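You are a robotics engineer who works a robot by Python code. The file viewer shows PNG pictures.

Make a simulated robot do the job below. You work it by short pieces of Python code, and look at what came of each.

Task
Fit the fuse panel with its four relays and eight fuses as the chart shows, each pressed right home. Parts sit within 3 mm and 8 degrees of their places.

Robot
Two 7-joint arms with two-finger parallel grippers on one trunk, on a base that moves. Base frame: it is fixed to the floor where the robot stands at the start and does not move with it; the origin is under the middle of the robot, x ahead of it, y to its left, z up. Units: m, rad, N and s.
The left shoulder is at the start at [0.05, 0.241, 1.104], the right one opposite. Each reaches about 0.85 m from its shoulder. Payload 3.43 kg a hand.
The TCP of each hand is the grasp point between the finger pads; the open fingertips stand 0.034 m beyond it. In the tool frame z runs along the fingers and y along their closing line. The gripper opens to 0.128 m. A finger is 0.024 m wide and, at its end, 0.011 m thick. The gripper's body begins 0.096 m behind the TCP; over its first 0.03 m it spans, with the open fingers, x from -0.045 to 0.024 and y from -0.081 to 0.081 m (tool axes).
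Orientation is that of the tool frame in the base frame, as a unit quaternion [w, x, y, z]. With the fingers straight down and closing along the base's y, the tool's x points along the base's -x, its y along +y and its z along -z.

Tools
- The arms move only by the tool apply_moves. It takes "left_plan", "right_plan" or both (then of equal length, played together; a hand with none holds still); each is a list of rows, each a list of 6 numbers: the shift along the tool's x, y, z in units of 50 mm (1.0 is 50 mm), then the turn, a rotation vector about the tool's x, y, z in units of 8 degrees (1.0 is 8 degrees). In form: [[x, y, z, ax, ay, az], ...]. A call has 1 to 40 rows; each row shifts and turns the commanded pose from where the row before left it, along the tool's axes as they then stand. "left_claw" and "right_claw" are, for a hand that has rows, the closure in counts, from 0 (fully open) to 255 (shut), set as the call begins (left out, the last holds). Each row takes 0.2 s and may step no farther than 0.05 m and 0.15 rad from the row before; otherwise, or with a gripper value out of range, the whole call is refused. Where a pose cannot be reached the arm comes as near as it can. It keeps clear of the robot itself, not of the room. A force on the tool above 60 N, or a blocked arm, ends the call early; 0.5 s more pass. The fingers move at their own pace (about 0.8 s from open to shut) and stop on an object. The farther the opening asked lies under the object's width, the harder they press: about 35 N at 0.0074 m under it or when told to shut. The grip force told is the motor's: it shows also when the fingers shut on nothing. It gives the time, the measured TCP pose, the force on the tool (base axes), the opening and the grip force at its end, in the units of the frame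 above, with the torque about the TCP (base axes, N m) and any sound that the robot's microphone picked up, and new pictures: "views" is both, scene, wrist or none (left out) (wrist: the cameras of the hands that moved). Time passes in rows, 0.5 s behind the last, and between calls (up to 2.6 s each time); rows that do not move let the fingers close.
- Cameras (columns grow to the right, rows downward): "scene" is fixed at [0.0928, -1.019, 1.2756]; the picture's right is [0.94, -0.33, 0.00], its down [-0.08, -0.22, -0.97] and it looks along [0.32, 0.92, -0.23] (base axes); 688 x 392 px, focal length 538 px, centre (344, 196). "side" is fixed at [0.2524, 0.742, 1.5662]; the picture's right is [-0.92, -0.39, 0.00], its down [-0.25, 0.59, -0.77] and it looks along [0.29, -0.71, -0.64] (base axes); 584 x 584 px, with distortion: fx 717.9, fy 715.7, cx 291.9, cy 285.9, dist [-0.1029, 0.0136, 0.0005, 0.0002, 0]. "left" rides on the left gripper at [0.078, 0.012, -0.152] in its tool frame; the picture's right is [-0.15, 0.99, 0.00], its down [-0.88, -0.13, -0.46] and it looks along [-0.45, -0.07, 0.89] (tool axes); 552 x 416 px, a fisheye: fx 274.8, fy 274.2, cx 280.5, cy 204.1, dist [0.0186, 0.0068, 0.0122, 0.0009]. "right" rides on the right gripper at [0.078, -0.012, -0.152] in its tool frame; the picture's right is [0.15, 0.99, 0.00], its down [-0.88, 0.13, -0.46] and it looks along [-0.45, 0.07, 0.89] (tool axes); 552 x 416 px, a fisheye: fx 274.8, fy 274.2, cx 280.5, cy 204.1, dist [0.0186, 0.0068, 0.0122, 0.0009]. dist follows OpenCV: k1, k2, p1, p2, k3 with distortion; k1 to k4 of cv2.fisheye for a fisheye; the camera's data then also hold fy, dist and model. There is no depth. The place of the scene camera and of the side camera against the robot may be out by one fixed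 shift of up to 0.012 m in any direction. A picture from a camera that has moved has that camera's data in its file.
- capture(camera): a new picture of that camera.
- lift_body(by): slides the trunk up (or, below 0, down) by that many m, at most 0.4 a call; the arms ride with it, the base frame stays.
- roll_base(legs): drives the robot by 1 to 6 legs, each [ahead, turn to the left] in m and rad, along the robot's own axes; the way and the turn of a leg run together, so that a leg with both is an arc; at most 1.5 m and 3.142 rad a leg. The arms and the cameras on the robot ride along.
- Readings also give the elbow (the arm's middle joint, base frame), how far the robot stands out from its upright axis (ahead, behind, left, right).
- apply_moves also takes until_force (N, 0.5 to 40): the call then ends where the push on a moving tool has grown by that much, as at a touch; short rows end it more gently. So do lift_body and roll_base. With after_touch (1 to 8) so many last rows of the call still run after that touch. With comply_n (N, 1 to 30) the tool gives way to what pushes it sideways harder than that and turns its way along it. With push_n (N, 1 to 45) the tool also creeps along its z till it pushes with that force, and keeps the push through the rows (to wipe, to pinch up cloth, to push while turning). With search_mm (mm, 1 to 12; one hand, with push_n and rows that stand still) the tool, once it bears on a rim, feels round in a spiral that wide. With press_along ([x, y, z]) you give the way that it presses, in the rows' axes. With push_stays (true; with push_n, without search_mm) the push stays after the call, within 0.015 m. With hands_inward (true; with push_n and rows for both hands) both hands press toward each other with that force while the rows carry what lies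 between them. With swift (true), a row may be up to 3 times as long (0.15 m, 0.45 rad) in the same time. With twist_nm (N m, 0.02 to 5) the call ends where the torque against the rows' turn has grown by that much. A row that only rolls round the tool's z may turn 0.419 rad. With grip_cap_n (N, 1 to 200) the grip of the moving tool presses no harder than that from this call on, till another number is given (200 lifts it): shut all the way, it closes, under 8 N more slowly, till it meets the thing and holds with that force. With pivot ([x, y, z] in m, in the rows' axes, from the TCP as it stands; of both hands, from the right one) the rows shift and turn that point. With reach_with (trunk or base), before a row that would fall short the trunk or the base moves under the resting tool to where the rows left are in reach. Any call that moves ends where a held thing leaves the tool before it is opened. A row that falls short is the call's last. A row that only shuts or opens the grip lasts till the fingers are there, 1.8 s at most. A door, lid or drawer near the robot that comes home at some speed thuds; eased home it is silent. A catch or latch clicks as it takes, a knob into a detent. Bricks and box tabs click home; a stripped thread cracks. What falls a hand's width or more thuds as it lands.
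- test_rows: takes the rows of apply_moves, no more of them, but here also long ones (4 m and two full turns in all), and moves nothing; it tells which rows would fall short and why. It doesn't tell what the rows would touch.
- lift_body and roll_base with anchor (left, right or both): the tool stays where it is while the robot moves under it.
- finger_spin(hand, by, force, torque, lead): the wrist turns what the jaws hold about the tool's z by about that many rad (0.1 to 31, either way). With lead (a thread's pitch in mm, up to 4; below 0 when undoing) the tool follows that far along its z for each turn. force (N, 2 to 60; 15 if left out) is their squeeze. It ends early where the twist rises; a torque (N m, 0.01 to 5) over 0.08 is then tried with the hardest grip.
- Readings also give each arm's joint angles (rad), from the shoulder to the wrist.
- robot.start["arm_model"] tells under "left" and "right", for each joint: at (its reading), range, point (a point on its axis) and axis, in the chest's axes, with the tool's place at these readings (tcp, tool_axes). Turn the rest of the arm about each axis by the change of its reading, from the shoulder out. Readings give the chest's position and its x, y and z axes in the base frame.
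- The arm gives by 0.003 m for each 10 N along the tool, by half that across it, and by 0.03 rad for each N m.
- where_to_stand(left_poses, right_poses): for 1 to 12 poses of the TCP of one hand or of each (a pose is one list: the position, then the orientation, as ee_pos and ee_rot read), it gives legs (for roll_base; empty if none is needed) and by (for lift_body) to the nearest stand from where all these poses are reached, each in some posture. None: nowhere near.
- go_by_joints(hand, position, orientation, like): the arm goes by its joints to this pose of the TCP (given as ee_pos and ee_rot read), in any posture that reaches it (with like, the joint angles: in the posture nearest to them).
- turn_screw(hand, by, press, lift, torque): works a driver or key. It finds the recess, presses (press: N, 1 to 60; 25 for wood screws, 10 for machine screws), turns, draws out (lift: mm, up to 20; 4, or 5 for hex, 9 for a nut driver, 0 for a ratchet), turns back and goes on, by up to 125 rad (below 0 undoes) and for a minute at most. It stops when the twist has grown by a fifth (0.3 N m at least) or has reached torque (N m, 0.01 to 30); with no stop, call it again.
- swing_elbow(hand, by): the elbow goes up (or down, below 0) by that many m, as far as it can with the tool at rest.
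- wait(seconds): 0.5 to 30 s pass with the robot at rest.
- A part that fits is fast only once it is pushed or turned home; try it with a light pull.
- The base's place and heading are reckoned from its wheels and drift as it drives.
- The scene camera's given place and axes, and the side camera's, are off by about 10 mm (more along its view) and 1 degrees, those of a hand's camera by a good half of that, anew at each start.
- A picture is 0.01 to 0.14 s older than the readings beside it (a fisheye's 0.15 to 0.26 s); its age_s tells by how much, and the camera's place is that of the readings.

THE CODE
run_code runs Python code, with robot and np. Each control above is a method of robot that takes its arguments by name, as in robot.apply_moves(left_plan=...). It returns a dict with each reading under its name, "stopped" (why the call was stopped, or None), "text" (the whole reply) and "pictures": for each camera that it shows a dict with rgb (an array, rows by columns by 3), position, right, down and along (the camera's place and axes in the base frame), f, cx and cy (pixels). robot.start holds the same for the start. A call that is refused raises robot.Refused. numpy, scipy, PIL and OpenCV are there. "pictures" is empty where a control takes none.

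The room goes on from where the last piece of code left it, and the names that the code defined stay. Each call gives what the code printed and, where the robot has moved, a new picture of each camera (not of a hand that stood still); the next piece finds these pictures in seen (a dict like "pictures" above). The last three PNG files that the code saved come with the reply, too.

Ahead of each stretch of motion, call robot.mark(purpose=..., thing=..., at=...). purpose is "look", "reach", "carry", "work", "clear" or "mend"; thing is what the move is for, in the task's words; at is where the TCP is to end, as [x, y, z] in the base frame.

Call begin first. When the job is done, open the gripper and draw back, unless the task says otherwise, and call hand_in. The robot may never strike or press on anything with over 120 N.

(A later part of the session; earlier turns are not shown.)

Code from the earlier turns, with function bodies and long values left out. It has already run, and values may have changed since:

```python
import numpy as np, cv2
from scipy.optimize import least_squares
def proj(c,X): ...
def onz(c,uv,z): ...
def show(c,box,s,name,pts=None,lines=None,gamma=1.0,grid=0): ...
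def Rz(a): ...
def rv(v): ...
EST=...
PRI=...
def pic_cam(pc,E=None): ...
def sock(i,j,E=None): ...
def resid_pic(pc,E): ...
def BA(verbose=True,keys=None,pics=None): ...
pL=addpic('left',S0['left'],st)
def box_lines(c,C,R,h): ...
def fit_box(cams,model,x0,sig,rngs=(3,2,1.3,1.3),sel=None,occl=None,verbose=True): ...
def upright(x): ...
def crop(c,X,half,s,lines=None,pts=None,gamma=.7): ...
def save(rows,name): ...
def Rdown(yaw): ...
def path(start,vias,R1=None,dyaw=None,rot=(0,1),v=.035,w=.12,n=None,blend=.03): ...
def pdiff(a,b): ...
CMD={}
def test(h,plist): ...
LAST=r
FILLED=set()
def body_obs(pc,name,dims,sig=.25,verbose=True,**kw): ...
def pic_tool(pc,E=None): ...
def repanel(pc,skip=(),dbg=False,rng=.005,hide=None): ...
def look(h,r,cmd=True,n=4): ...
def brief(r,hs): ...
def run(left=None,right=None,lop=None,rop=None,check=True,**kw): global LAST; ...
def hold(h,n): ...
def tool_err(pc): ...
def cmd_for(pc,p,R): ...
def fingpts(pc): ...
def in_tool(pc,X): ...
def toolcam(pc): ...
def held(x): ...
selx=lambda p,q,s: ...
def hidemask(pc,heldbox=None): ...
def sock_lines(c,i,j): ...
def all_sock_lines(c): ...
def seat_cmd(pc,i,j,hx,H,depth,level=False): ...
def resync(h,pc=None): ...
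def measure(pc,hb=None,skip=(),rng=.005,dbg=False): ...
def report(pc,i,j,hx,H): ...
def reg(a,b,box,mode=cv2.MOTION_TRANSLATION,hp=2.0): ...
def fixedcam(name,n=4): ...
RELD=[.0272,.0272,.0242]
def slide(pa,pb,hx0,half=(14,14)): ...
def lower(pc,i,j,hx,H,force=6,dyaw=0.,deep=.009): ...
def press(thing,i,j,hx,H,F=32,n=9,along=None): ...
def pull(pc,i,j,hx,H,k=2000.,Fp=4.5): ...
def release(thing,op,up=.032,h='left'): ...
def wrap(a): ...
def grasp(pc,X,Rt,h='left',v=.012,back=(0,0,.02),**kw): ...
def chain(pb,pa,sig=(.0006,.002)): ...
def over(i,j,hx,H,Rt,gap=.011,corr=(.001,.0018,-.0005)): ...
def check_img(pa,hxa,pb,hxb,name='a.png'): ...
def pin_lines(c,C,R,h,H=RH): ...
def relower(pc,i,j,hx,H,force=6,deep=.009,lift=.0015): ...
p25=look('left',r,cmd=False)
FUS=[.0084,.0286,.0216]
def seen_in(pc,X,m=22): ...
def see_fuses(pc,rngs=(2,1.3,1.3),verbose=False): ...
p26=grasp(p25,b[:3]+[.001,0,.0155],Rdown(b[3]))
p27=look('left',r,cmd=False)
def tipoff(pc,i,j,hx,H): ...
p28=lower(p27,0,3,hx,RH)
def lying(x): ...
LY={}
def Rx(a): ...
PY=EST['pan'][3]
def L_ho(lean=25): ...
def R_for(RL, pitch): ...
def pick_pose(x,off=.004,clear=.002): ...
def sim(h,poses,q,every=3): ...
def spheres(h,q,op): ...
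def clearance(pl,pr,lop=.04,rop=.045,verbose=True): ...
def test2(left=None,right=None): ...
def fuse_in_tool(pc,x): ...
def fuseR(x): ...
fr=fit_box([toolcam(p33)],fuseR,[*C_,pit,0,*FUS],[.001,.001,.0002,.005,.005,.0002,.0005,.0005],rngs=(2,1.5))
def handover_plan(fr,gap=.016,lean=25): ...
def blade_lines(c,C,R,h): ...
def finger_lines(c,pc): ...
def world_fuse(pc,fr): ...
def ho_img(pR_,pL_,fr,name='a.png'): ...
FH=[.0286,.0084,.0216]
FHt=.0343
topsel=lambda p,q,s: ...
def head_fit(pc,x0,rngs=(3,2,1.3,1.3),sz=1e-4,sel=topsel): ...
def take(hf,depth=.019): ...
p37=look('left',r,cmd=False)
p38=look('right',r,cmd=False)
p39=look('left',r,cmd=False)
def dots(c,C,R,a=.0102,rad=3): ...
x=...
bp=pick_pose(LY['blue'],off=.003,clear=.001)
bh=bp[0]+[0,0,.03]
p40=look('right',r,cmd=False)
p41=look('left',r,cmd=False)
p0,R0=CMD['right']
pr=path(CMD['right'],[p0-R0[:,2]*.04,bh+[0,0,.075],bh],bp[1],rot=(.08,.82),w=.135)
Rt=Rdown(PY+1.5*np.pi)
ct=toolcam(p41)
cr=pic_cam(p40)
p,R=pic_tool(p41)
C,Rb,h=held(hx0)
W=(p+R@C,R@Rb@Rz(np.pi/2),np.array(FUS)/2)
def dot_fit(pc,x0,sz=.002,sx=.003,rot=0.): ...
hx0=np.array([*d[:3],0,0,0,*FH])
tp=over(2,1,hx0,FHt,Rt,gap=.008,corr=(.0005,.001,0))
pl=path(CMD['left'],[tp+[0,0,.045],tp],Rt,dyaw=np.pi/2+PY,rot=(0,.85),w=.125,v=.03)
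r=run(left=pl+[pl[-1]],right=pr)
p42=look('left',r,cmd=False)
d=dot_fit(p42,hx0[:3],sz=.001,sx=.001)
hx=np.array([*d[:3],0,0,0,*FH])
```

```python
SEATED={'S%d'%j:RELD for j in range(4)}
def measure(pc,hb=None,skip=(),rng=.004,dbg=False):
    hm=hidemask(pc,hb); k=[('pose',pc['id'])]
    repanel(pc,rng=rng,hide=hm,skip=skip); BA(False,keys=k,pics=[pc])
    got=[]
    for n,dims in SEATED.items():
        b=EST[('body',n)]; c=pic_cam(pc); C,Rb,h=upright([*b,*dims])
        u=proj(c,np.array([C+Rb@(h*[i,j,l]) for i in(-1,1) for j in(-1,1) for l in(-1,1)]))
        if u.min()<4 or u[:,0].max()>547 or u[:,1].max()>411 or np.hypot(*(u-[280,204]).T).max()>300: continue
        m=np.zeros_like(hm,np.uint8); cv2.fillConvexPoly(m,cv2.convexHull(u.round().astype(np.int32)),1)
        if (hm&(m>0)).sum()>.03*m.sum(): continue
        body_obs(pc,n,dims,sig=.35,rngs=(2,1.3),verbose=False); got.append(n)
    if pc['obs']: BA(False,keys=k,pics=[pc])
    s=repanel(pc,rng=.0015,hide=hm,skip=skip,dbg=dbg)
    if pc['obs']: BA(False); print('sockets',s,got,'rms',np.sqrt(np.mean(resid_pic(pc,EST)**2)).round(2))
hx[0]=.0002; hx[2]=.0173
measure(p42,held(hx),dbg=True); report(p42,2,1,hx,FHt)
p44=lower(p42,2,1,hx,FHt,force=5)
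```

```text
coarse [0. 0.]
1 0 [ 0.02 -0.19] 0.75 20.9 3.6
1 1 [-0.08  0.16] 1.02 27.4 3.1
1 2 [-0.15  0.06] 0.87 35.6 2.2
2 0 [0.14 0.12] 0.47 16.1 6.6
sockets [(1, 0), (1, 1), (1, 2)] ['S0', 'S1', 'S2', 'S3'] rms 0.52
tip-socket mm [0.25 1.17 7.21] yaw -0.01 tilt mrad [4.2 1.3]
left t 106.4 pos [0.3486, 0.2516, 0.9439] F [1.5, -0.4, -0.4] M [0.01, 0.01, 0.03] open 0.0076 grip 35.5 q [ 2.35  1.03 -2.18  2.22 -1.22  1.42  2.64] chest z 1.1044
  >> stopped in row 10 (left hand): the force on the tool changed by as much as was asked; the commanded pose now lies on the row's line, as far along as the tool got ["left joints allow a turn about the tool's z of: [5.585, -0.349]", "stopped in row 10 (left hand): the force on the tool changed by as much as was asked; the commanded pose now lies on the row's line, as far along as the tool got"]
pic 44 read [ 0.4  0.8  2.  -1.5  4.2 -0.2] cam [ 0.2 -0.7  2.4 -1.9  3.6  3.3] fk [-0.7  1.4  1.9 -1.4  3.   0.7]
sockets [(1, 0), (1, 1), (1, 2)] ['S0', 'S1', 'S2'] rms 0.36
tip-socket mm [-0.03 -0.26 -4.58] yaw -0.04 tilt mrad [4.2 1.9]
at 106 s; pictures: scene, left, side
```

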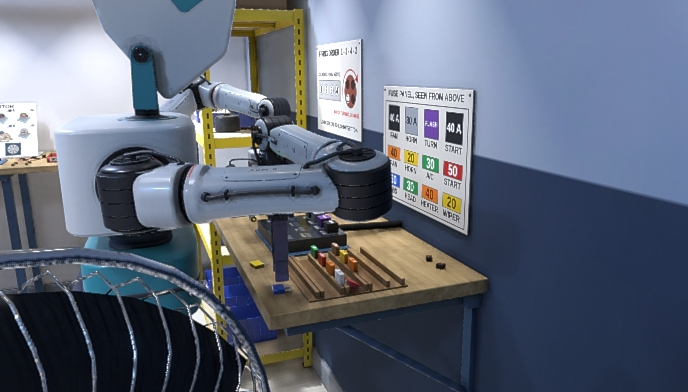

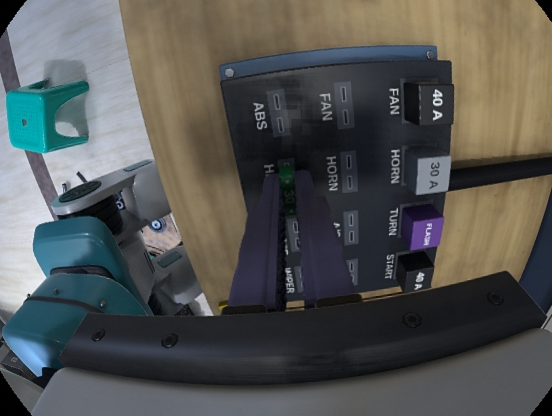

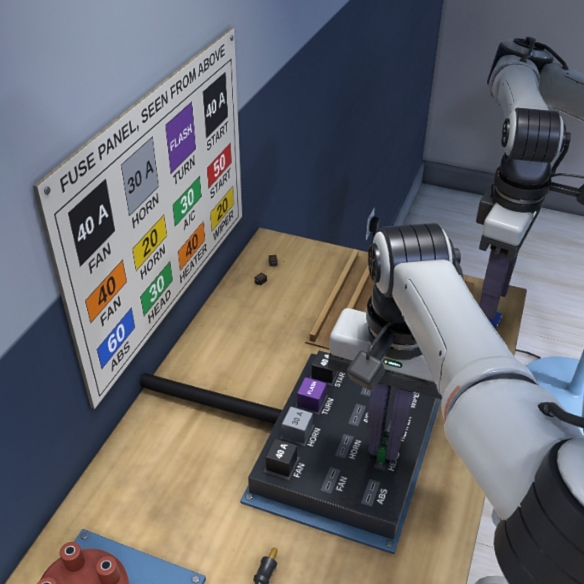

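```python
p45=press('green 30 fuse',2,1,hx,FHt,F=28); dot_fit(p45,hx[:3],sz=.01,sx=.0001)
if 'snap' in LAST['text']: p46=pull(p45,2,1,hx,FHt,Fp=4)
```

```text
left t 108.4 pos [0.3481, 0.2515, 0.9353] F [-4.3, 4.4, 26.6] M [0.04, 0.16, 0.01] open 0.0076 grip 35.2 q [ 2.32  1.03 -2.18  2.22 -1.25  1.4   2.65] chest z 1.1035
  >> None ["left joints allow a turn about the tool's z of: [5.585, -0.349]", 'heard: snap']
pic 45 read [-0.1  0.7 -8.8  1.4 -1.4 -0.2] cam [ 0.  -1.5 -9.3  0.9 -0.7  2.7] fk [ -0.6   0.7 -10.2   0.8   0.3   1.5]
sockets [(1, 0), (1, 1), (1, 2)] ['S0', 'S1', 'S2'] rms 0.31
tip-socket mm [  0.08  -0.29 -13.32] yaw -0.02 tilt mrad [-0.3 -0.7]
dots [ 0.21  0.06 17.12  3.93] res [-0.1 -0.5  0.1  0.5 -0.   0.1]
left t 110.0 pos [0.3479, 0.2522, 0.9373] F [-0.5, -1.1, -4.4] M [-0.04, -0.01, 0.02] open 0.0076 grip 35.0 q [ 2.32  1.04 -2.18  2.22 -1.24  1.41  2.65] chest z 1.1049
  >> None ["left joints allow a turn about the tool's z of: [5.585, -0.349]"]
pic 46 read [ -0.3   1.4 -22.1  -2.9   5.6  -0.2] cam [  0.2  -0.9 -22.1  -3.2   4.3   3. ] fk [  0.2   1.8 -22.   -2.9   5.4   1.3]
sockets [(1, 0), (1, 1), (1, 2)] ['S0', 'S1', 'S2'] rms 0.27
tip-socket mm [ -0.07  -0.21 -12.27] yaw 0.02 tilt mrad [5.8 3.1]
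at 110 s; pictures: scene, left, side
```

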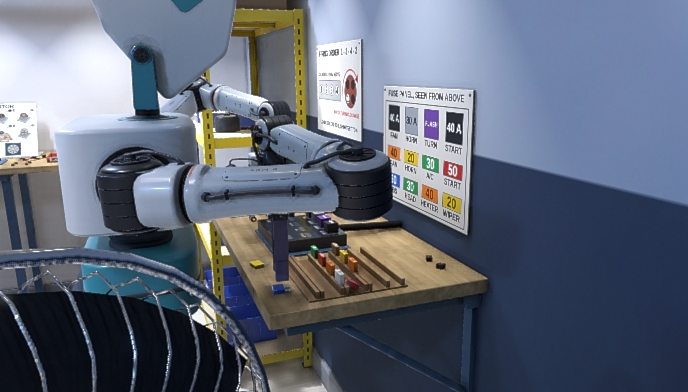

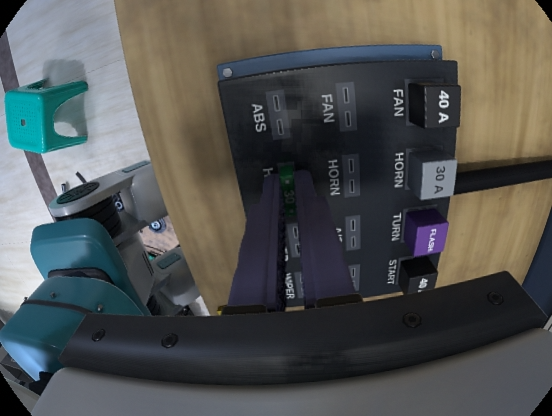

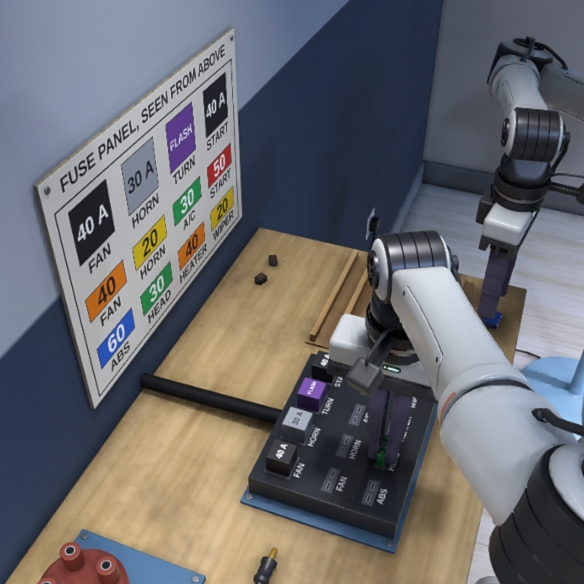

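```python
for pc in(p42,p44,p45,p46):
    d=dot_fit(pc,hx[:3],sz=.01,sx=.0001); p,R=pic_tool(pc); print('  top over panel',((p+R@d[:3]-sock(2,1))*1e3).round(2))
print(reg(p45['c']['rgb'],p46['c']['rgb'],(280,165,298,215)))
cs=fixedcam('side'); s=sock(2,1)
x=np.r_[s+[0,0,.0216],PY,FUS]
save([[crop(cs,s+[0,0,.01],25,14,box_lines(cs,*upright(x))+sock_lines(cs,2,1),gamma=.55),crop(cs,s+[0,0,.01],25,14,gamma=.55)]],'a.png')
```

```text
dots [ 0.23  0.04 17.38 11.63] res [-0.1 -1.1  0.2  1.3  0.   0.3]
  top over panel [ 0.31  1.28 41.52]
dots [ 0.24  0.08 17.38  7.82] res [-0.2 -1.5  0.2  1.8  0.   0.4]
  top over panel [ 0.11 -0.13 29.68]
dots [ 0.21  0.07 17.1   3.93] res [-0.1 -0.4  0.1  0.5 -0.   0.1]
  top over panel [ 0.07 -0.28 21.2 ]
dots [ 0.22  0.13 17.23  1.38] res [-0.1 -0.8  0.1  0.9 -0.   0.2]
  top over panel [ 0.19 -0.08 22.1 ]
(0.97, array([0.  , 0.01]), array([1., 0., 0., 1.], dtype=float32))
at 110 s; pictures: a.png
```

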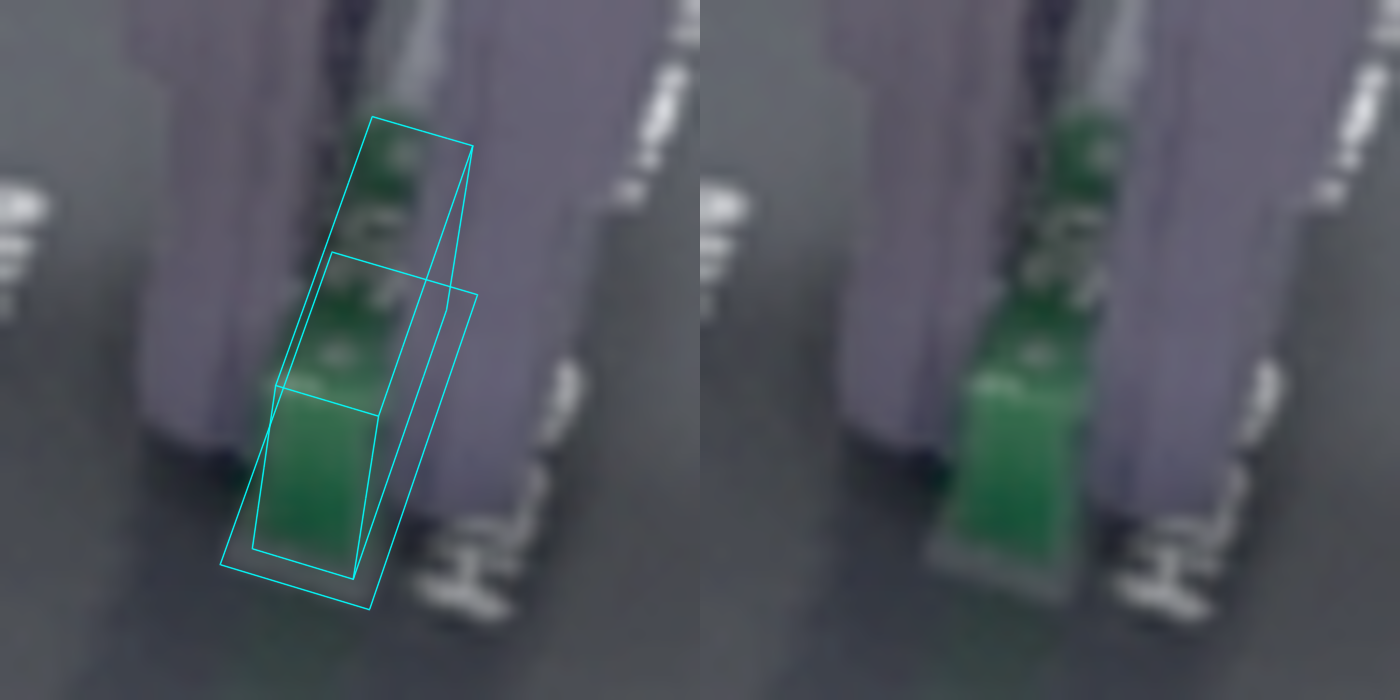

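```python
p0,R_=CMD['left']
r=run(left=[(p,R_) for p in np.linspace(p0,p0-[0,0,.008],4)],check=False)
p47=look('left',r,cmd=False); measure(p47,held(hx)); report(p47,2,1,hx,FHt)
```

```text
left t 110.8 pos [0.348, 0.2519, 0.9374] F [-3.8, 2.8, 9.8] M [0.14, 0.21, 0.01] open 0.0076 grip 34.7 q [ 2.32  1.03 -2.17  2.22 -1.24  1.41  2.65] chest z 1.1051
  >> None ["left joints allow a turn about the tool's z of: [5.585, -0.349]"]
pic 47 read [-0.2  1.1  5.9  2.7  5.7  2.6] cam [ 0.1 -1.8  4.5  1.7  5.3  3.4] fk [-0.1  0.8  5.   1.   7.8  2. ]
sockets [(1, 0), (1, 1), (1, 2)] ['S0', 'S1', 'S2'] rms 0.3
tip-socket mm [  0.05  -0.22 -11.62] yaw 0.08 tilt mrad [ 6.5 -1.2]
at 111 s; pictures: scene, side
```

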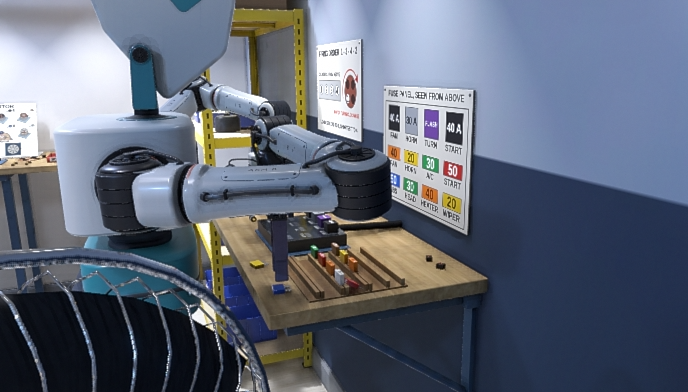

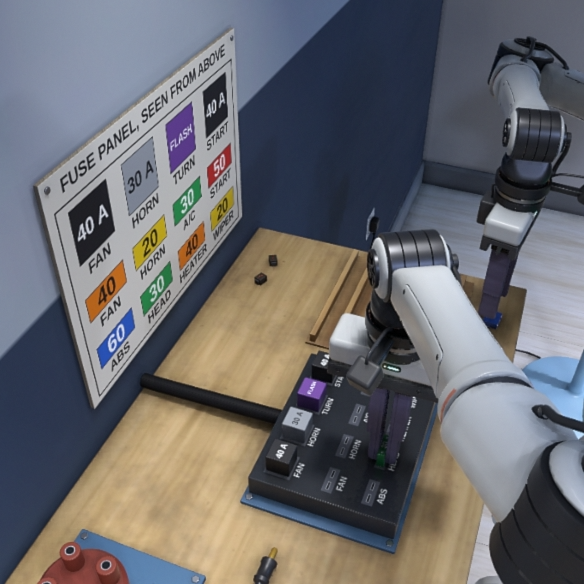

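```python
p48=press('green 30 fuse',2,1,hx,FHt,F=30,n=7)
```

```text
left t 112.4 pos [0.3483, 0.2514, 0.9369] F [-6.7, 5.2, 28.7] M [0.05, 0.26, 0.06] open 0.0076 grip 34.5 q [ 2.31  1.03 -2.17  2.22 -1.25  1.41  2.65] chest z 1.1048
  >> None ["left joints allow a turn about the tool's z of: [5.585, -0.349]"]
pic 48 read [ 0.1  0.6  5.4  1.4  1.4 -0.2] cam [ 0.6 -0.2  3.8  1.1  3.5  3.4] fk [0.7 0.  2.9 1.4 5.  0.2]
sockets [(1, 0), (1, 1), (1, 2)] ['S0', 'S1', 'S2'] rms 0.24
tip-socket mm [  0.07  -0.26 -13.07] yaw -0.02 tilt mrad [ 3.9 -1.2]
at 112 s; pictures: scene, side
```

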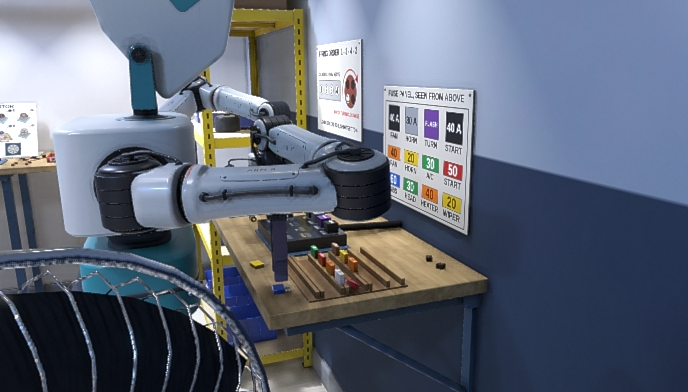

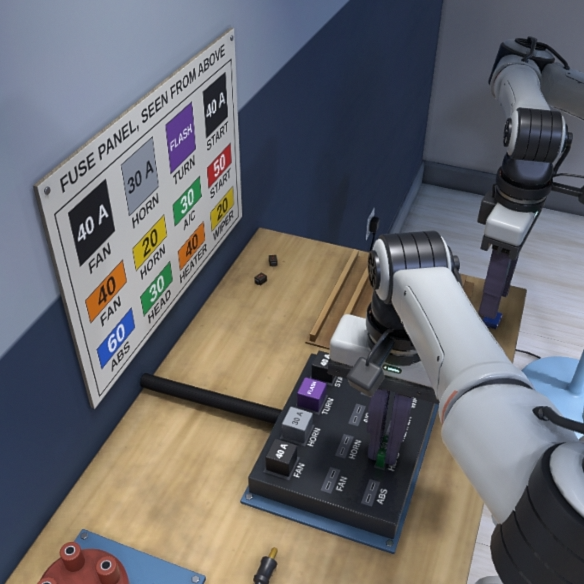

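```python
def vis_pose(pc):
    k=('pose',pc['id']); old=EST[k].copy(),PRI[k]
    PRI[k]=(old[1][0],np.array([.01]*3+[.02]*3)); SD=BA(False,keys=[k],pics=[pc]); out=pic_tool(pc)
    EST[k]=old[0]; PRI[k]=old[1]; return out,SD[k]
for pc in(p44,p45,p46,p47,p48):
    (p,R),sd=vis_pose(pc); print(pc['id'],((p+R@hx[:3]-sock(2,1))*1e3).round(2),(sd*1e3).round(2),pc['r']['left_ee_pos'][2],pc['r']['chest position'][2])
for pc in(p46,p47,p48):
    print([reg(p45['c']['rgb'],pc['c']['rgb'],bx)[1] for bx in((250,100,272,135),(315,88,338,125),(325,155,347,195),(388,85,410,120),(392,150,412,190),(395,205,412,240))])
```

```text
44 [ 0.11 -0.12 29.8 ] [0.29 0.26 0.59 5.07 6.72 1.88] 0.9439 1.1044
45 [ 0.04 -0.25 21.03] [0.22 0.22 0.56 4.8  6.36 1.83] 0.9353 1.1035
46 [ 0.13 -0.14 21.81] [0.23 0.22 0.56 4.79 6.35 1.82] 0.9373 1.1049
47 [ 0.28 -0.18 22.55] [0.24 0.22 0.56 4.82 6.4  1.82] 0.9374 1.1051
48 [ 0.19 -0.33 20.99] [0.22 0.22 0.56 4.79 6.35 1.82] 0.9369 1.1048
[array([0.08, 0.02]), array([-0.04,  0.08]), array([-0.14, -0.19]), array([-0.04,  0.1 ]), array([-0.18, -0.08]), array([-0.24, -0.28])]
[array([ 0.18, -0.11]), array([-0.3 , -0.02]), array([-0.36, -0.43]), array([-0.53,  0.09]), array([-0.56, -0.3 ]), array([-0.53, -0.55])]
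[array([-0.16,  0.03]), array([-0.15,  0.01]), array([-0.11,  0.02]), array([-0.01, -0.03]), array([-0.02,  0.06]), array([-0.  ,  0.04])]
at 112 s; pictures: none, as the robot has not moved
```

```python
def top_h(pc,i,j,hx):
    (p,R),sd=vis_pose(pc); v=(p+R@hx[:3]-sock(i,j)); print('top over panel mm',(v*1e3).round(2)); return v[2]
p49=pull(p48,2,1,hx,FHt,k=2250.,Fp=1.3); top_h(p49,2,1,hx)
```

```text
left t 113.9 pos [0.3485, 0.2515, 0.9369] F [-4.0, 0.3, 1.1] M [-0.02, 0.1, 0.02] open 0.0076 grip 35.1 q [ 2.31  1.03 -2.17  2.22 -1.24  1.42  2.65] chest z 1.1052
  >> None ["left joints allow a turn about the tool's z of: [5.585, -0.349]"]
pic 49 read [ 0.3  0.7 -7.9 -0.1  5.7 -0.2] cam [ 0.  -0.9 -9.4 -1.3  7.9  3.9] fk [-0.   0.4 -8.3 -0.8  5.7  0.1]
sockets [(1, 0), (1, 1), (1, 2)] ['S0', 'S1', 'S2'] rms 0.21
tip-socket mm [  0.03  -0.28 -13.11] yaw -0.01 tilt mrad [7.2 0.7]
top over panel mm [ 0.3  -0.27 21.07]
at 114 s; pictures: scene, side
```

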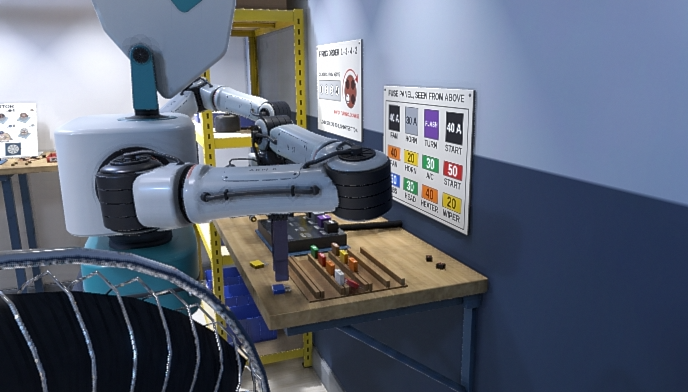

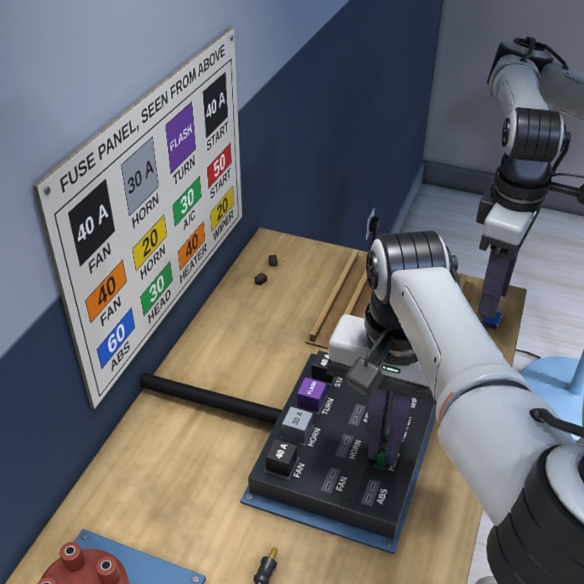

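```python
FILLED.add((2,1)); r=release('green 30 fuse',.0215,up=.03)
def seat_fuse(i,j):
    n='F%d%d'%(i,j); EST[('body',n)]=np.r_[sock(i,j)+[0,0,.021],EST['pan'][3]]; SEATED[n]=[.0084,.0286,.021]
    PRI[('body',n)]=(EST[('body',n)].copy(),np.array([.001,.001,.002,.02]))
seat_fuse(2,1)
p50=look('right',r,cmd=False); measure(p50); print(see_fuses(p50,rngs=(3,2,1.3),verbose=True))
x=fit_box([pic_cam(p50)],lying,[*LY['blue'][:2],.8672,LY['blue'][3],0,*FUS],[.003,.003,1e-4,.05,1e-3,.0003,.0005,.0005],rngs=(4,2,1.5)); xb=x
c=pic_cam(p50)
show(c,(200,130,350,240),8,'a.png',pts=proj(c,fingpts(p50)),lines=box_lines(c,*lying(x))+blade_lines(c,*lying(x)),gamma=.6)
print(pdiff(pic_tool(p50),p50['pose']))
```

```text
left t 116.0 pos [0.3487, 0.2523, 0.9658] F [-0.3, 0.2, -0.5] M [0.02, 0.02, 0.02] open 0.0219 grip 0.0 q [ 2.36  1.04 -2.12  2.2  -1.18  1.48  2.63] chest z 1.1053
  >> None ["left joints allow a turn about the tool's z of: [5.585, -0.524]"]
pic 50 read [ 2.7 -0.4 -1.1  3.9 -2.2 -3.7] cam [ 1.8  0.4 -1.9  3.4 -1.6 -4.9] fk [ 2.1 -0.6 -0.7  3.7 -2.3 -4. ]
sockets [(1, 1), (1, 2), (1, 3), (2, 2), (2, 3)] ['S1'] rms 1.73
[]
fit [ 277.9  -68.9  867.2 -121.9    0.     1.    30.    24. ] sd [0.1 0.1 0.1 6.4 1.  0.5 0.1 0.2] n [110] rms px 0.31
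[ 0.8 -0.5  0.2 -2.1 -2.8  0.7]
at 116 s; pictures: scene, left, side, a.png
```

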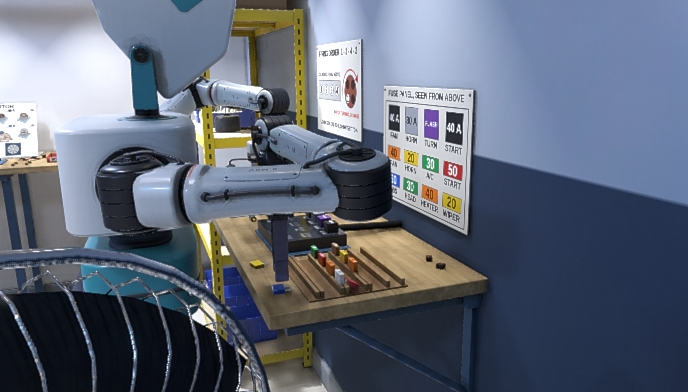

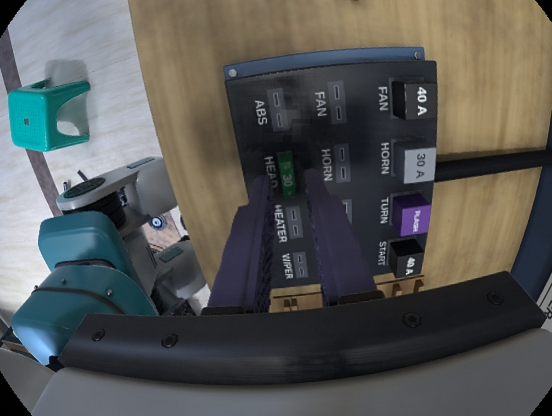

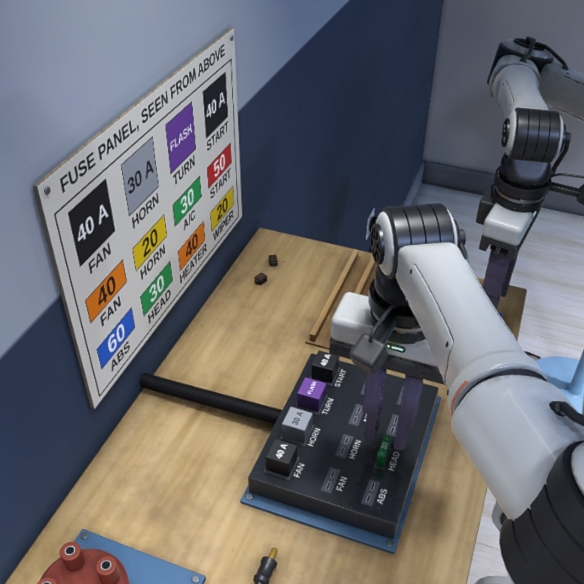

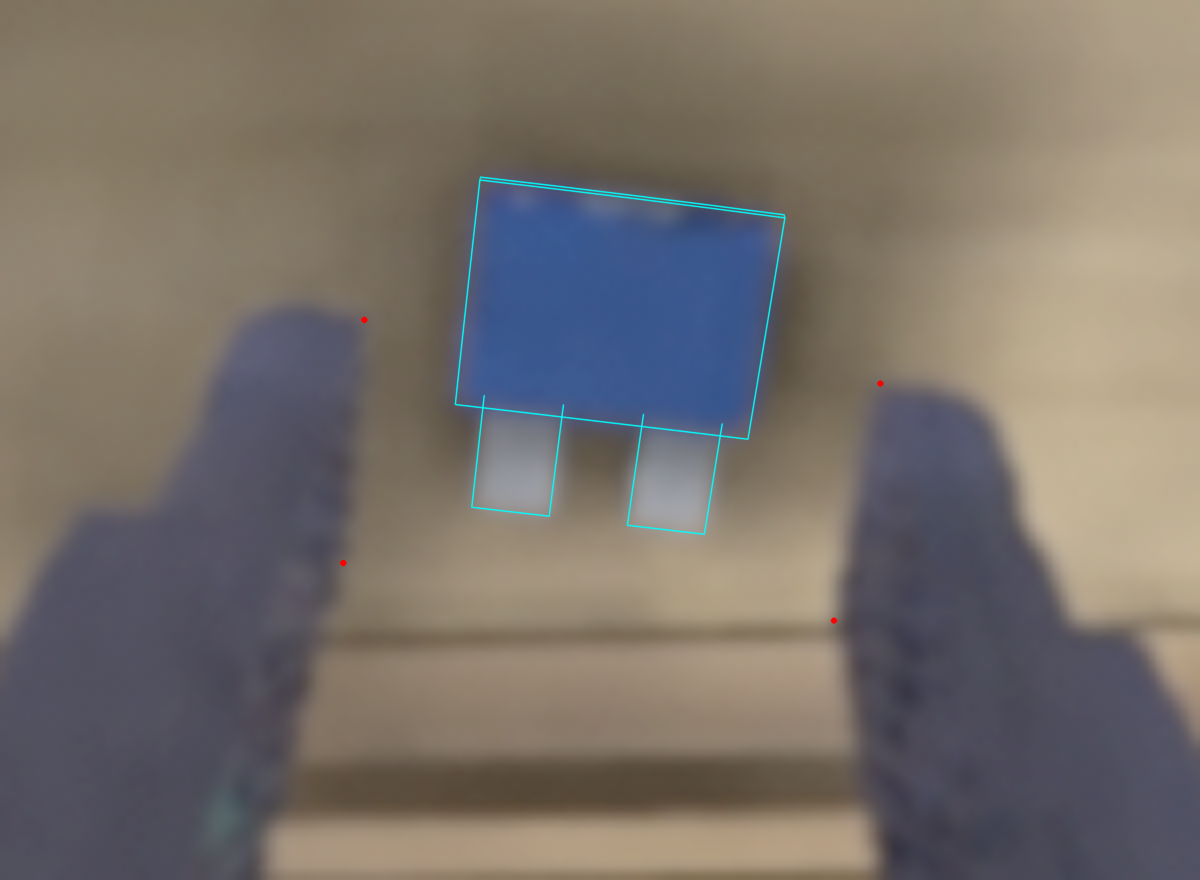

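```python
def pick_flat(pc,x,thing):
    g=pick_pose(x,off=.002,clear=0.); tp,tR=cmd_for(pc,*g); p0=CMD['right'][0]
    robot.mark(purpose='reach',thing=thing,at=tp.tolist())
    a=tp+[0,0,.014]; mid=(p0+a)/2; mid[:2]=p0[:2]+.7*(a-p0)[:2]
    pp=[CMD['right'],(mid,tR),(a,tR),(tp+[0,0,.009],tR),(tp+[0,0,.005],tR)]+[(p,tR) for p in np.linspace(tp+[0,0,.005],tp-[0,0,.005],8)[1:]]+[(tp-[0,0,.0044],tR)]
    r=run(right=pp,until_force=3.5,after_touch=1)
    CMD['right']=(np.r_[tp[:2],r['right_ee_pos'][2]],tR); print('fingertips at',r['right_ee_pos'][2]-.034)
    r=run(right=hold('right',3),rop=0.,check=False)
    return look('right',r,cmd=False)
xb=np.r_[xb[:5],FUS]; dp,dR=tool_err(p50)
keep=(pic_tool(p50)); 
for k in list(p50['obs']): p50['obs'][k][2]*=3
p51=pick_flat(p50,xb,'lying blue 60 fuse')
fr=fit_box([toolcam(p51)],fuseR,[.002,0,.0295,0,0,*FUS],[.003,.001,.0002,.005,.005,.0001,.0005,.0003],rngs=(4,2,1.5))
ct=toolcam(p51); show(ct,(220,140,340,240),9,'a.png',lines=box_lines(ct,*fuseR(fr))+blade_lines(ct,*fuseR(fr)),gamma=.55)
```

```text
right t 119.5 pos [0.2807, -0.0699, 0.8937] F [0.9, -1.2, 0.3] M [-0.01, 0.02, -0.01] open 0.0442 grip 0.0 q [ 1.56  0.47 -1.46  2.3  -1.51  1.66 -1.19] chest z 1.1053
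  >> None ["right joints allow a turn about the tool's z of: [4.189, -1.745]", 'a touch in row 11; it went on from row 12']
fingertips at 0.8597
right t 120.7 pos [0.2808, -0.0699, 0.8938] F [-0.8, -1.1, 0.6] M [0.04, 0.0, 0.02] open 0.0279 grip 34.8 q [ 1.56  0.47 -1.46  2.3  -1.51  1.66 -1.19] chest z 1.1053
  >> None ["right joints allow a turn about the tool's z of: [4.189, -1.745]"]
pic 51 read [ 4.  -1.2  0.1  5.4 -7.1 -5.7] cam [ 2.4 -1.2  1.2  2.9 -5.3 -8.4] fk [ 2.5 -1.   2.2  5.2 -7.4 -7.3]
fit [ 2.5 -0.2 29.5  4.2  3.8  8.3 28.6 21.1] sd [0.1 0.1 0.2 7.  5.1 0.2 0.2 0.1] n [113] rms px 0.31
at 121 s; pictures: scene, right, side, a.png
```

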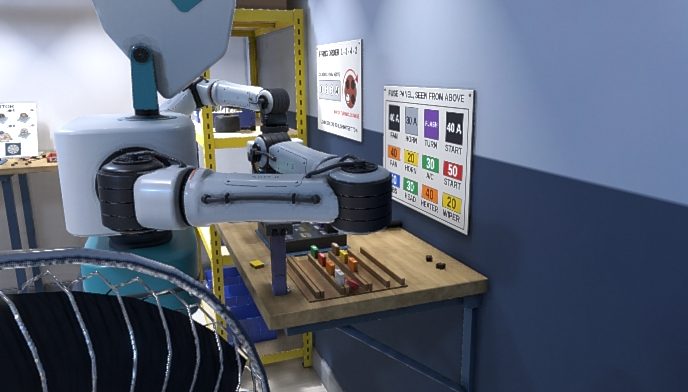

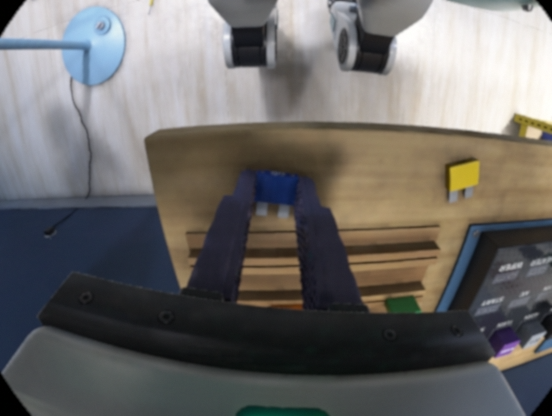

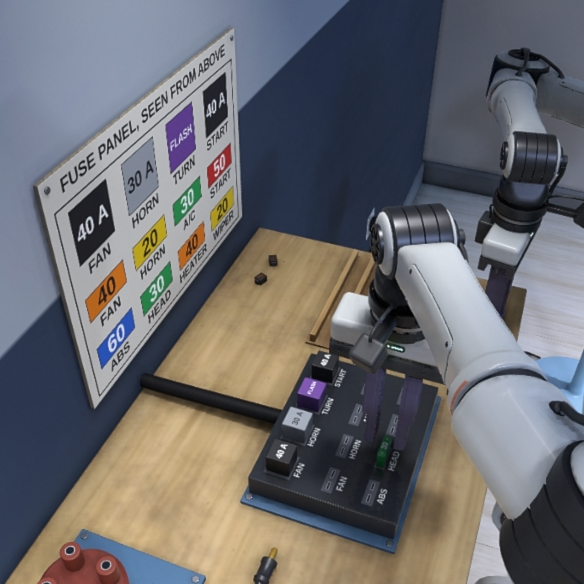

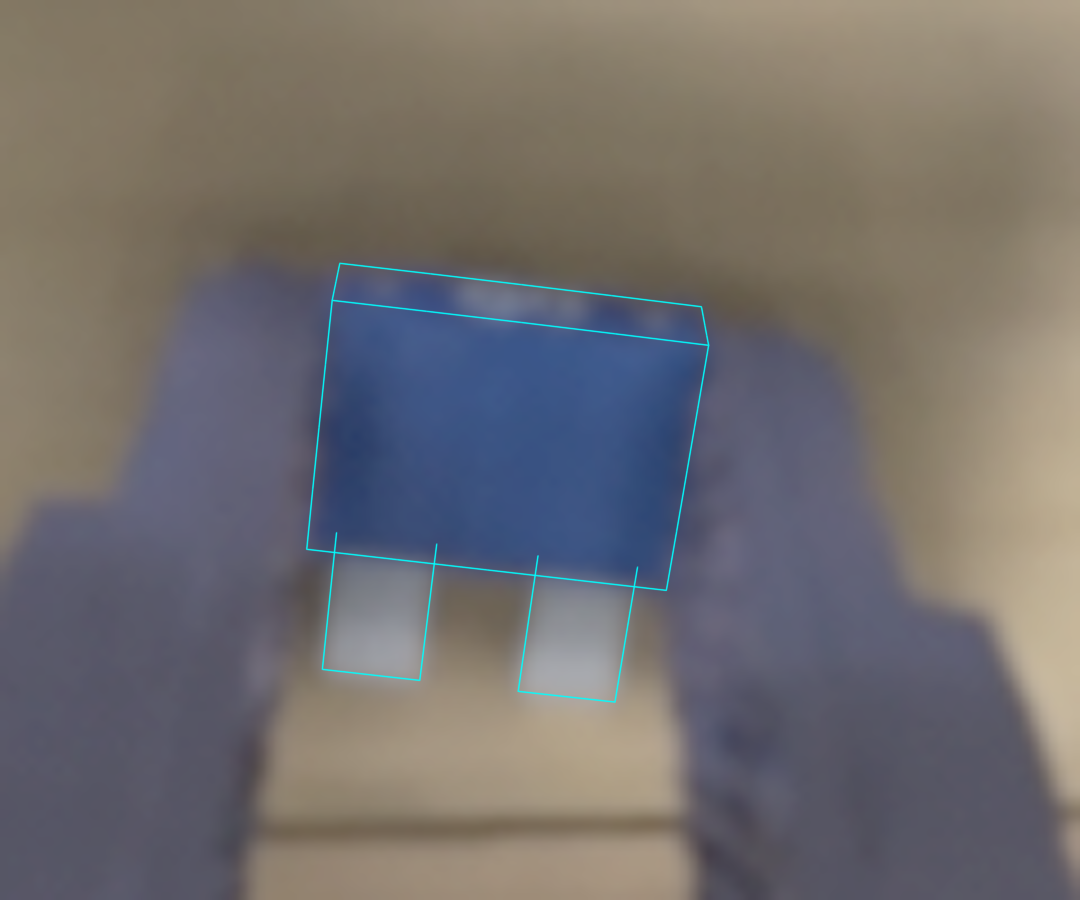

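```python
CMD['right']=(CMD['right'][0]+[.0027,-.0008,.0005],CMD['right'][1])
fr[3]=0; fr[4]=0
def to_handover(fr,thing,lvias,dyaw):
    tR_,tL_=handover_plan(fr); p0=CMD['right'][0]
    pr=path(CMD['right'],[p0+[0,0,.08],tR_[0]],tR_[1],rot=(.13,1),w=.135)
    pl=path(CMD['left'],lvias+[tL_[0]-tL_[1][:,2]*.045,tL_[0]],tL_[1],dyaw=dyaw,rot=(.03,.8),w=.125,blend=.04)
    pl=hold('left',max(0,len(pr)+2-len(pl)))+pl[1:]
    t=test2(pl,pr); o=clearance(pl,pr,.022,.028); assert 'fall short' not in t and min(o)>.01
    robot.mark(purpose='carry',thing=thing+', to pass it upright to the left hand',at=tR_[0].tolist())
    r=run(left=pl,right=pr,check=False)
    a=look('right',r,cmd=False); b=look('left',r,cmd=False); measure(b); ho_img(a,b,fr); return a,b
p52,p53=to_handover(fr,'blue 60 fuse',[CMD['left'][0]+[0,-.005,.03]],-np.pi/2-PY)
```

```text
20 every row is in reach
clear [0.19 0.19 0.18 0.19 0.2  0.19 0.18 0.17 0.17 0.17 0.15 0.13 0.11 0.1  0.08 0.07 0.06 0.05 0.03 0.02] 
ql [ 2.17  0.85 -1.72  1.93 -0.89  1.33  1.08] qr [ 1.29  0.73 -1.19  2.07 -1.29  0.76 -0.4 ]
left t 125.0 pos [0.3834, 0.1068, 1.0641] F [-0.4, 0.3, -0.7] M [0.0, -0.01, 0.07] open 0.0219 grip 0.1 q [ 2.18  0.85 -1.73  1.94 -0.89  1.32  1.08] chest z 1.1037
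right t 125.0 pos [0.3856, 0.0505, 1.0237] F [-0.4, 0.5, -0.1] M [0.01, -0.02, 0.03] open 0.0279 grip 35.0 q [ 1.28  0.73 -1.17  2.08 -1.3   0.76 -0.4 ] chest z 1.1037
  >> None ["left joints allow a turn about the tool's z of: [4.363, -2.443]", "right joints allow a turn about the tool's z of: [5.236, -2.618]"]
pic 52 read [ 0.4 -2.1  3.3  7.  -3.3 -5.4] cam [ 0.7 -0.8  2.6  7.1 -3.9 -4.7] fk [ 0.3 -1.2  2.2  6.2 -5.6 -3.3]
pic 53 read [-1.6  0.7 -1.2 -5.1 -3.9  0.9] cam [-0.2  0.5 -0.7 -6.5 -3.8  3.7] fk [-0.5 -0.  -0.9 -4.6 -4.   0.5]
sockets [(1, 0), (1, 1), (1, 2), (2, 0), (2, 2), (2, 3)] ['S0', 'S1', 'S2', 'S3', 'F21'] rms 0.48
head in left tool [ 2.   1.3 49.5] axes [[-0.002, 1.0, -0.001], [1.0, 0.002, 0.011], [0.011, -0.001, -1.0]]
at 125 s; pictures: scene, right, left, side, a.png
```

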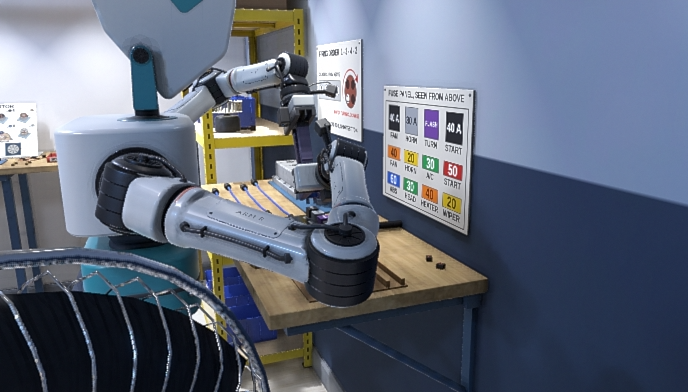

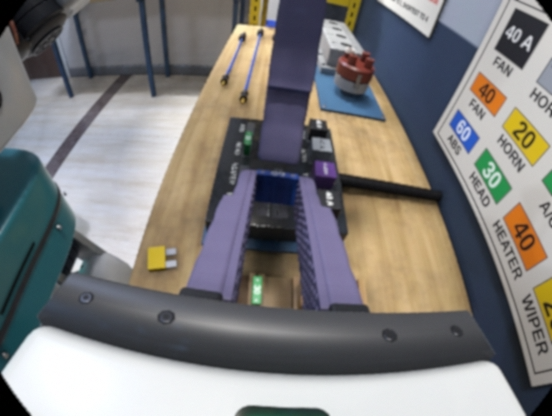

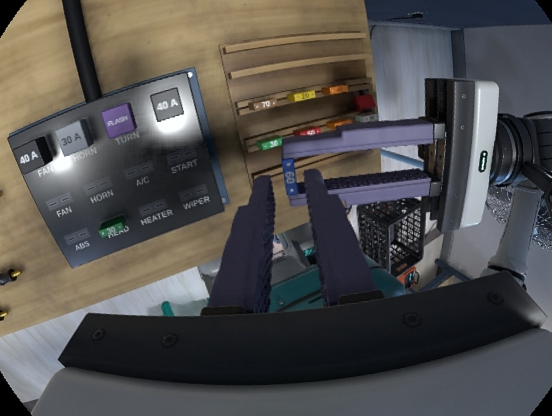

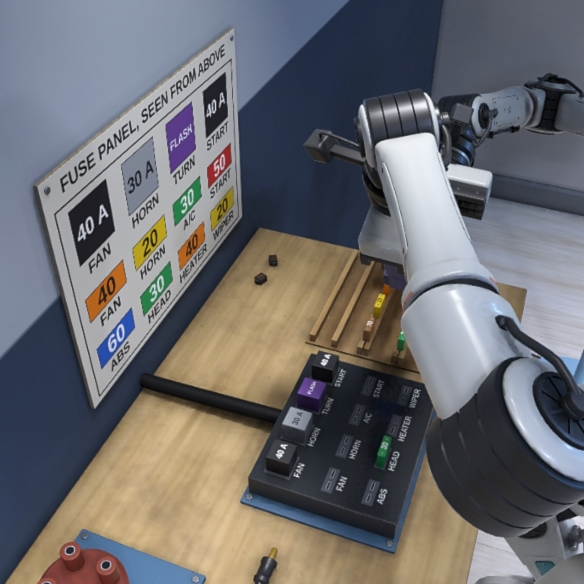

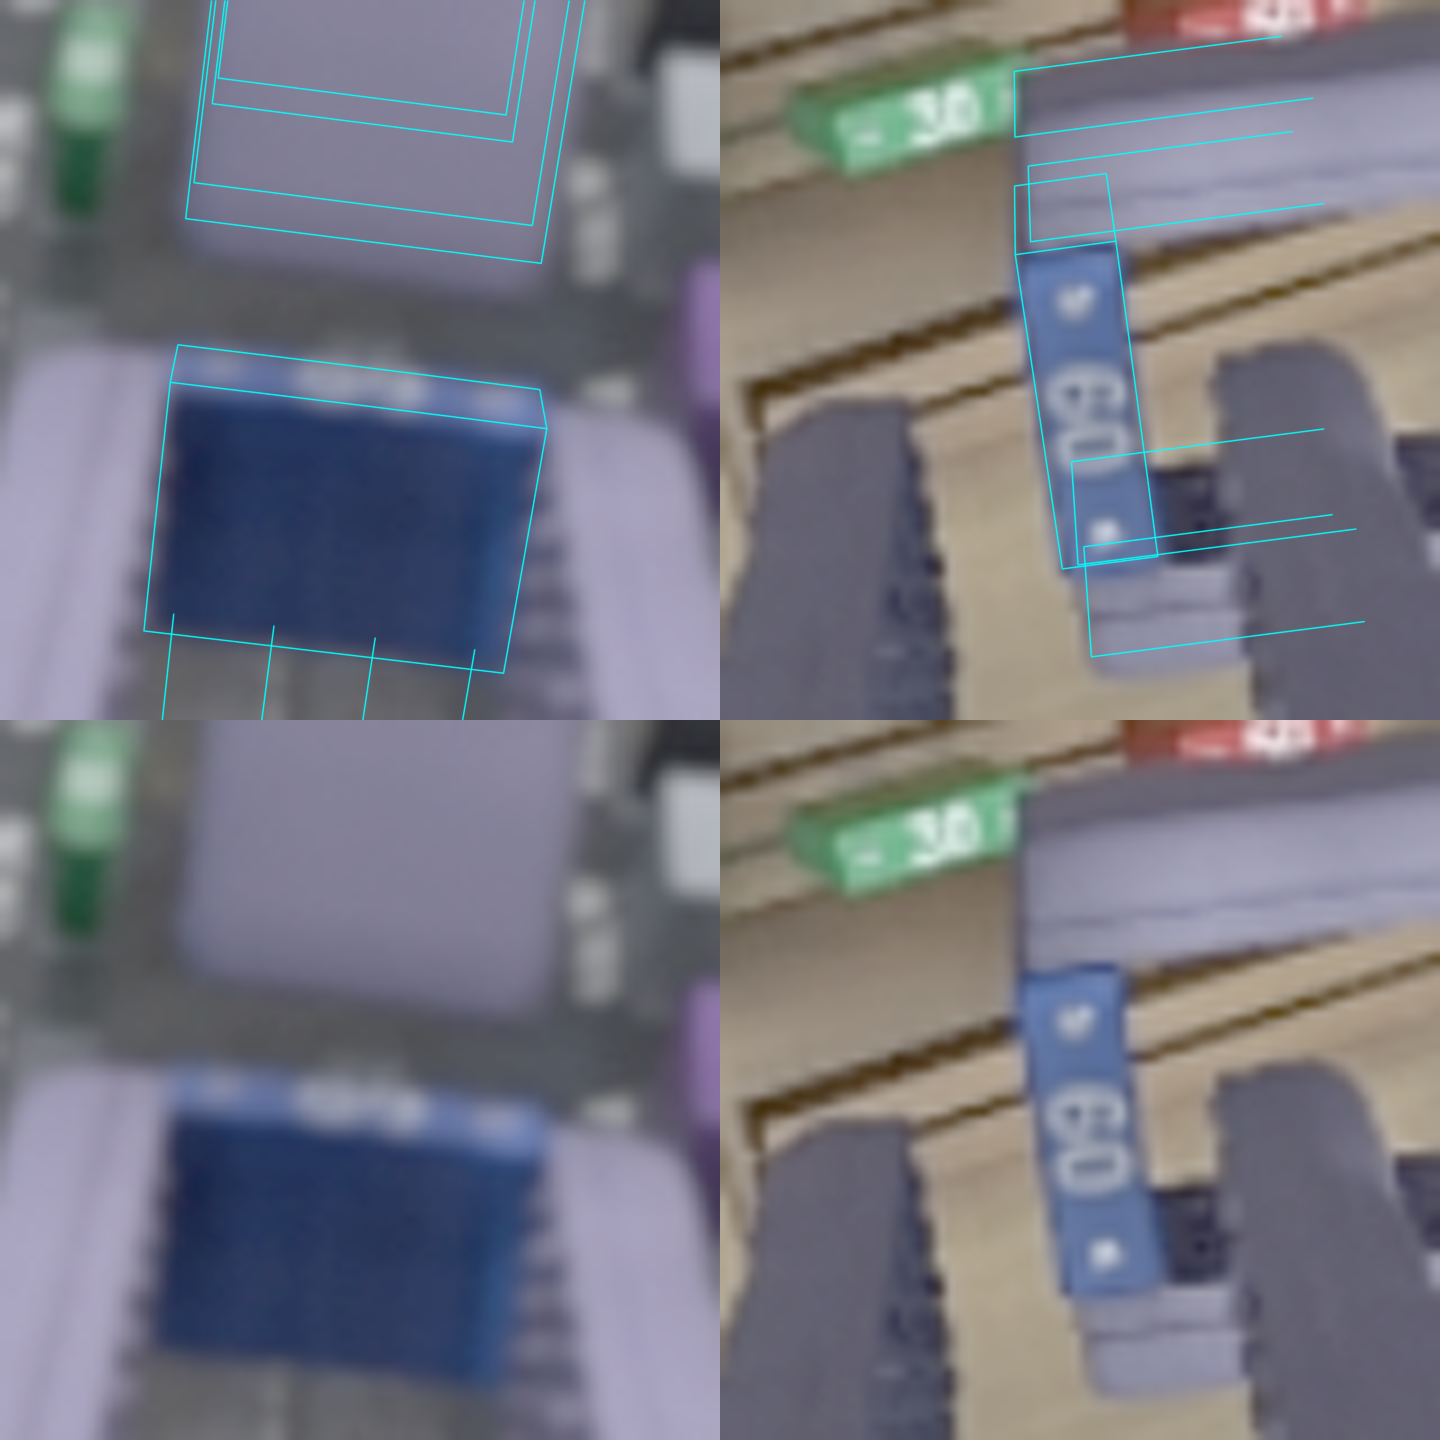

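```python
d=dot_fit(p53,[.0018,.0015,.0485],sz=.001,sx=.001)
hf=np.r_[d[:3],0,0,d[3]*.5]
robot.mark(purpose='reach',thing='blue 60 fuse in the right hand',at=(CMD['left'][0]+CMD['left'][1][:,2]*.031).tolist())
r=take(hf,depth=.0185)
assert not r['stopped']
p54=look('left',r,cmd=False); d=dot_fit(p54,[0,0,.018],sz=.001,sx=.002)
assert abs(d[0])<.0018 and abs(d[1])<.002
r=run(left=hold('left',3),lop=0.,check=False); brief(r,['right'])
p55=look('right',r,cmd=False); p56=look('left',r,cmd=False); measure(p56)
ho_img(p55,p56,fr)
```

```text
dots [ 1.53  1.44 48.63 18.66] res [ 0.   0.3 -0.  -0.3  0.1 -0.3]
left t 126.7 pos [0.3869, 0.093, 1.0398] F [0.6, -0.5, 0.2] M [0.01, -0.01, 0.02] open 0.0219 grip 0.1 q [ 2.13  0.83 -1.75  1.97 -0.93  1.25  1.09] chest z 1.1037
  >> None ["left joints allow a turn about the tool's z of: [4.189, -2.443]"]
pic 54 read [ 0.4  0.7  1.3 -5.1 -0.9 -1.5] cam [ 0.8  0.2  1.  -4.1 -0.2 -0.7] fk [ 0.5  0.9  1.  -4.9 -1.1 -2.6]
dots [-1.24  0.25 19.21  2.97] res [ 0.1  1.2 -0.1 -1.1  1.2 -0.6]
left t 127.9 pos [0.387, 0.0928, 1.0397] F [0.3, -0.9, 0.2] M [0.08, 0.03, 0.04] open 0.0078 grip 34.8 q [ 2.13  0.83 -1.75  1.97 -0.93  1.25  1.09] chest z 1.1037
  >> None ["left joints allow a turn about the tool's z of: [4.189, -2.443]"]
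right t 127.9 pos [0.3856, 0.0505, 1.0238] F [-0.2, 0.3, 0.1] M [-0.09, -0.05, -0.02] open 0.0279 grip 34.5 q [ 1.28  0.73 -1.18  2.08 -1.3   0.76 -0.39] chest z 1.1037
  >> None ["left joints allow a turn about the tool's z of: [4.189, -2.443]"]
pic 55 read [ 0.4 -2.1  3.4  5.1 -5.2 -5. ] cam [ 0.8 -1.2  2.9  5.6 -5.2 -5.7] fk [ 0.8 -1.2  2.1  4.  -5.5 -5.7]
pic 56 read [ 0.5  0.5  1.2 -5.1 -0.5  0.5] cam [ 1.   0.1  1.  -2.9  0.4  1.6] fk [ 0.5  0.9  1.  -4.9  0.2  0.1]
sockets [(1, 0), (1, 1), (1, 2), (1, 3), (2, 0), (2, 2), (2, 3)] ['S1', 'S2', 'S3', 'F21'] rms 0.41
head in left tool [-0.6  0.3 20.2] axes [[0.001, 1.0, -0.004], [1.0, -0.001, 0.009], [0.009, -0.004, -1.0]]
at 128 s; pictures: scene, left, side, a.png
```

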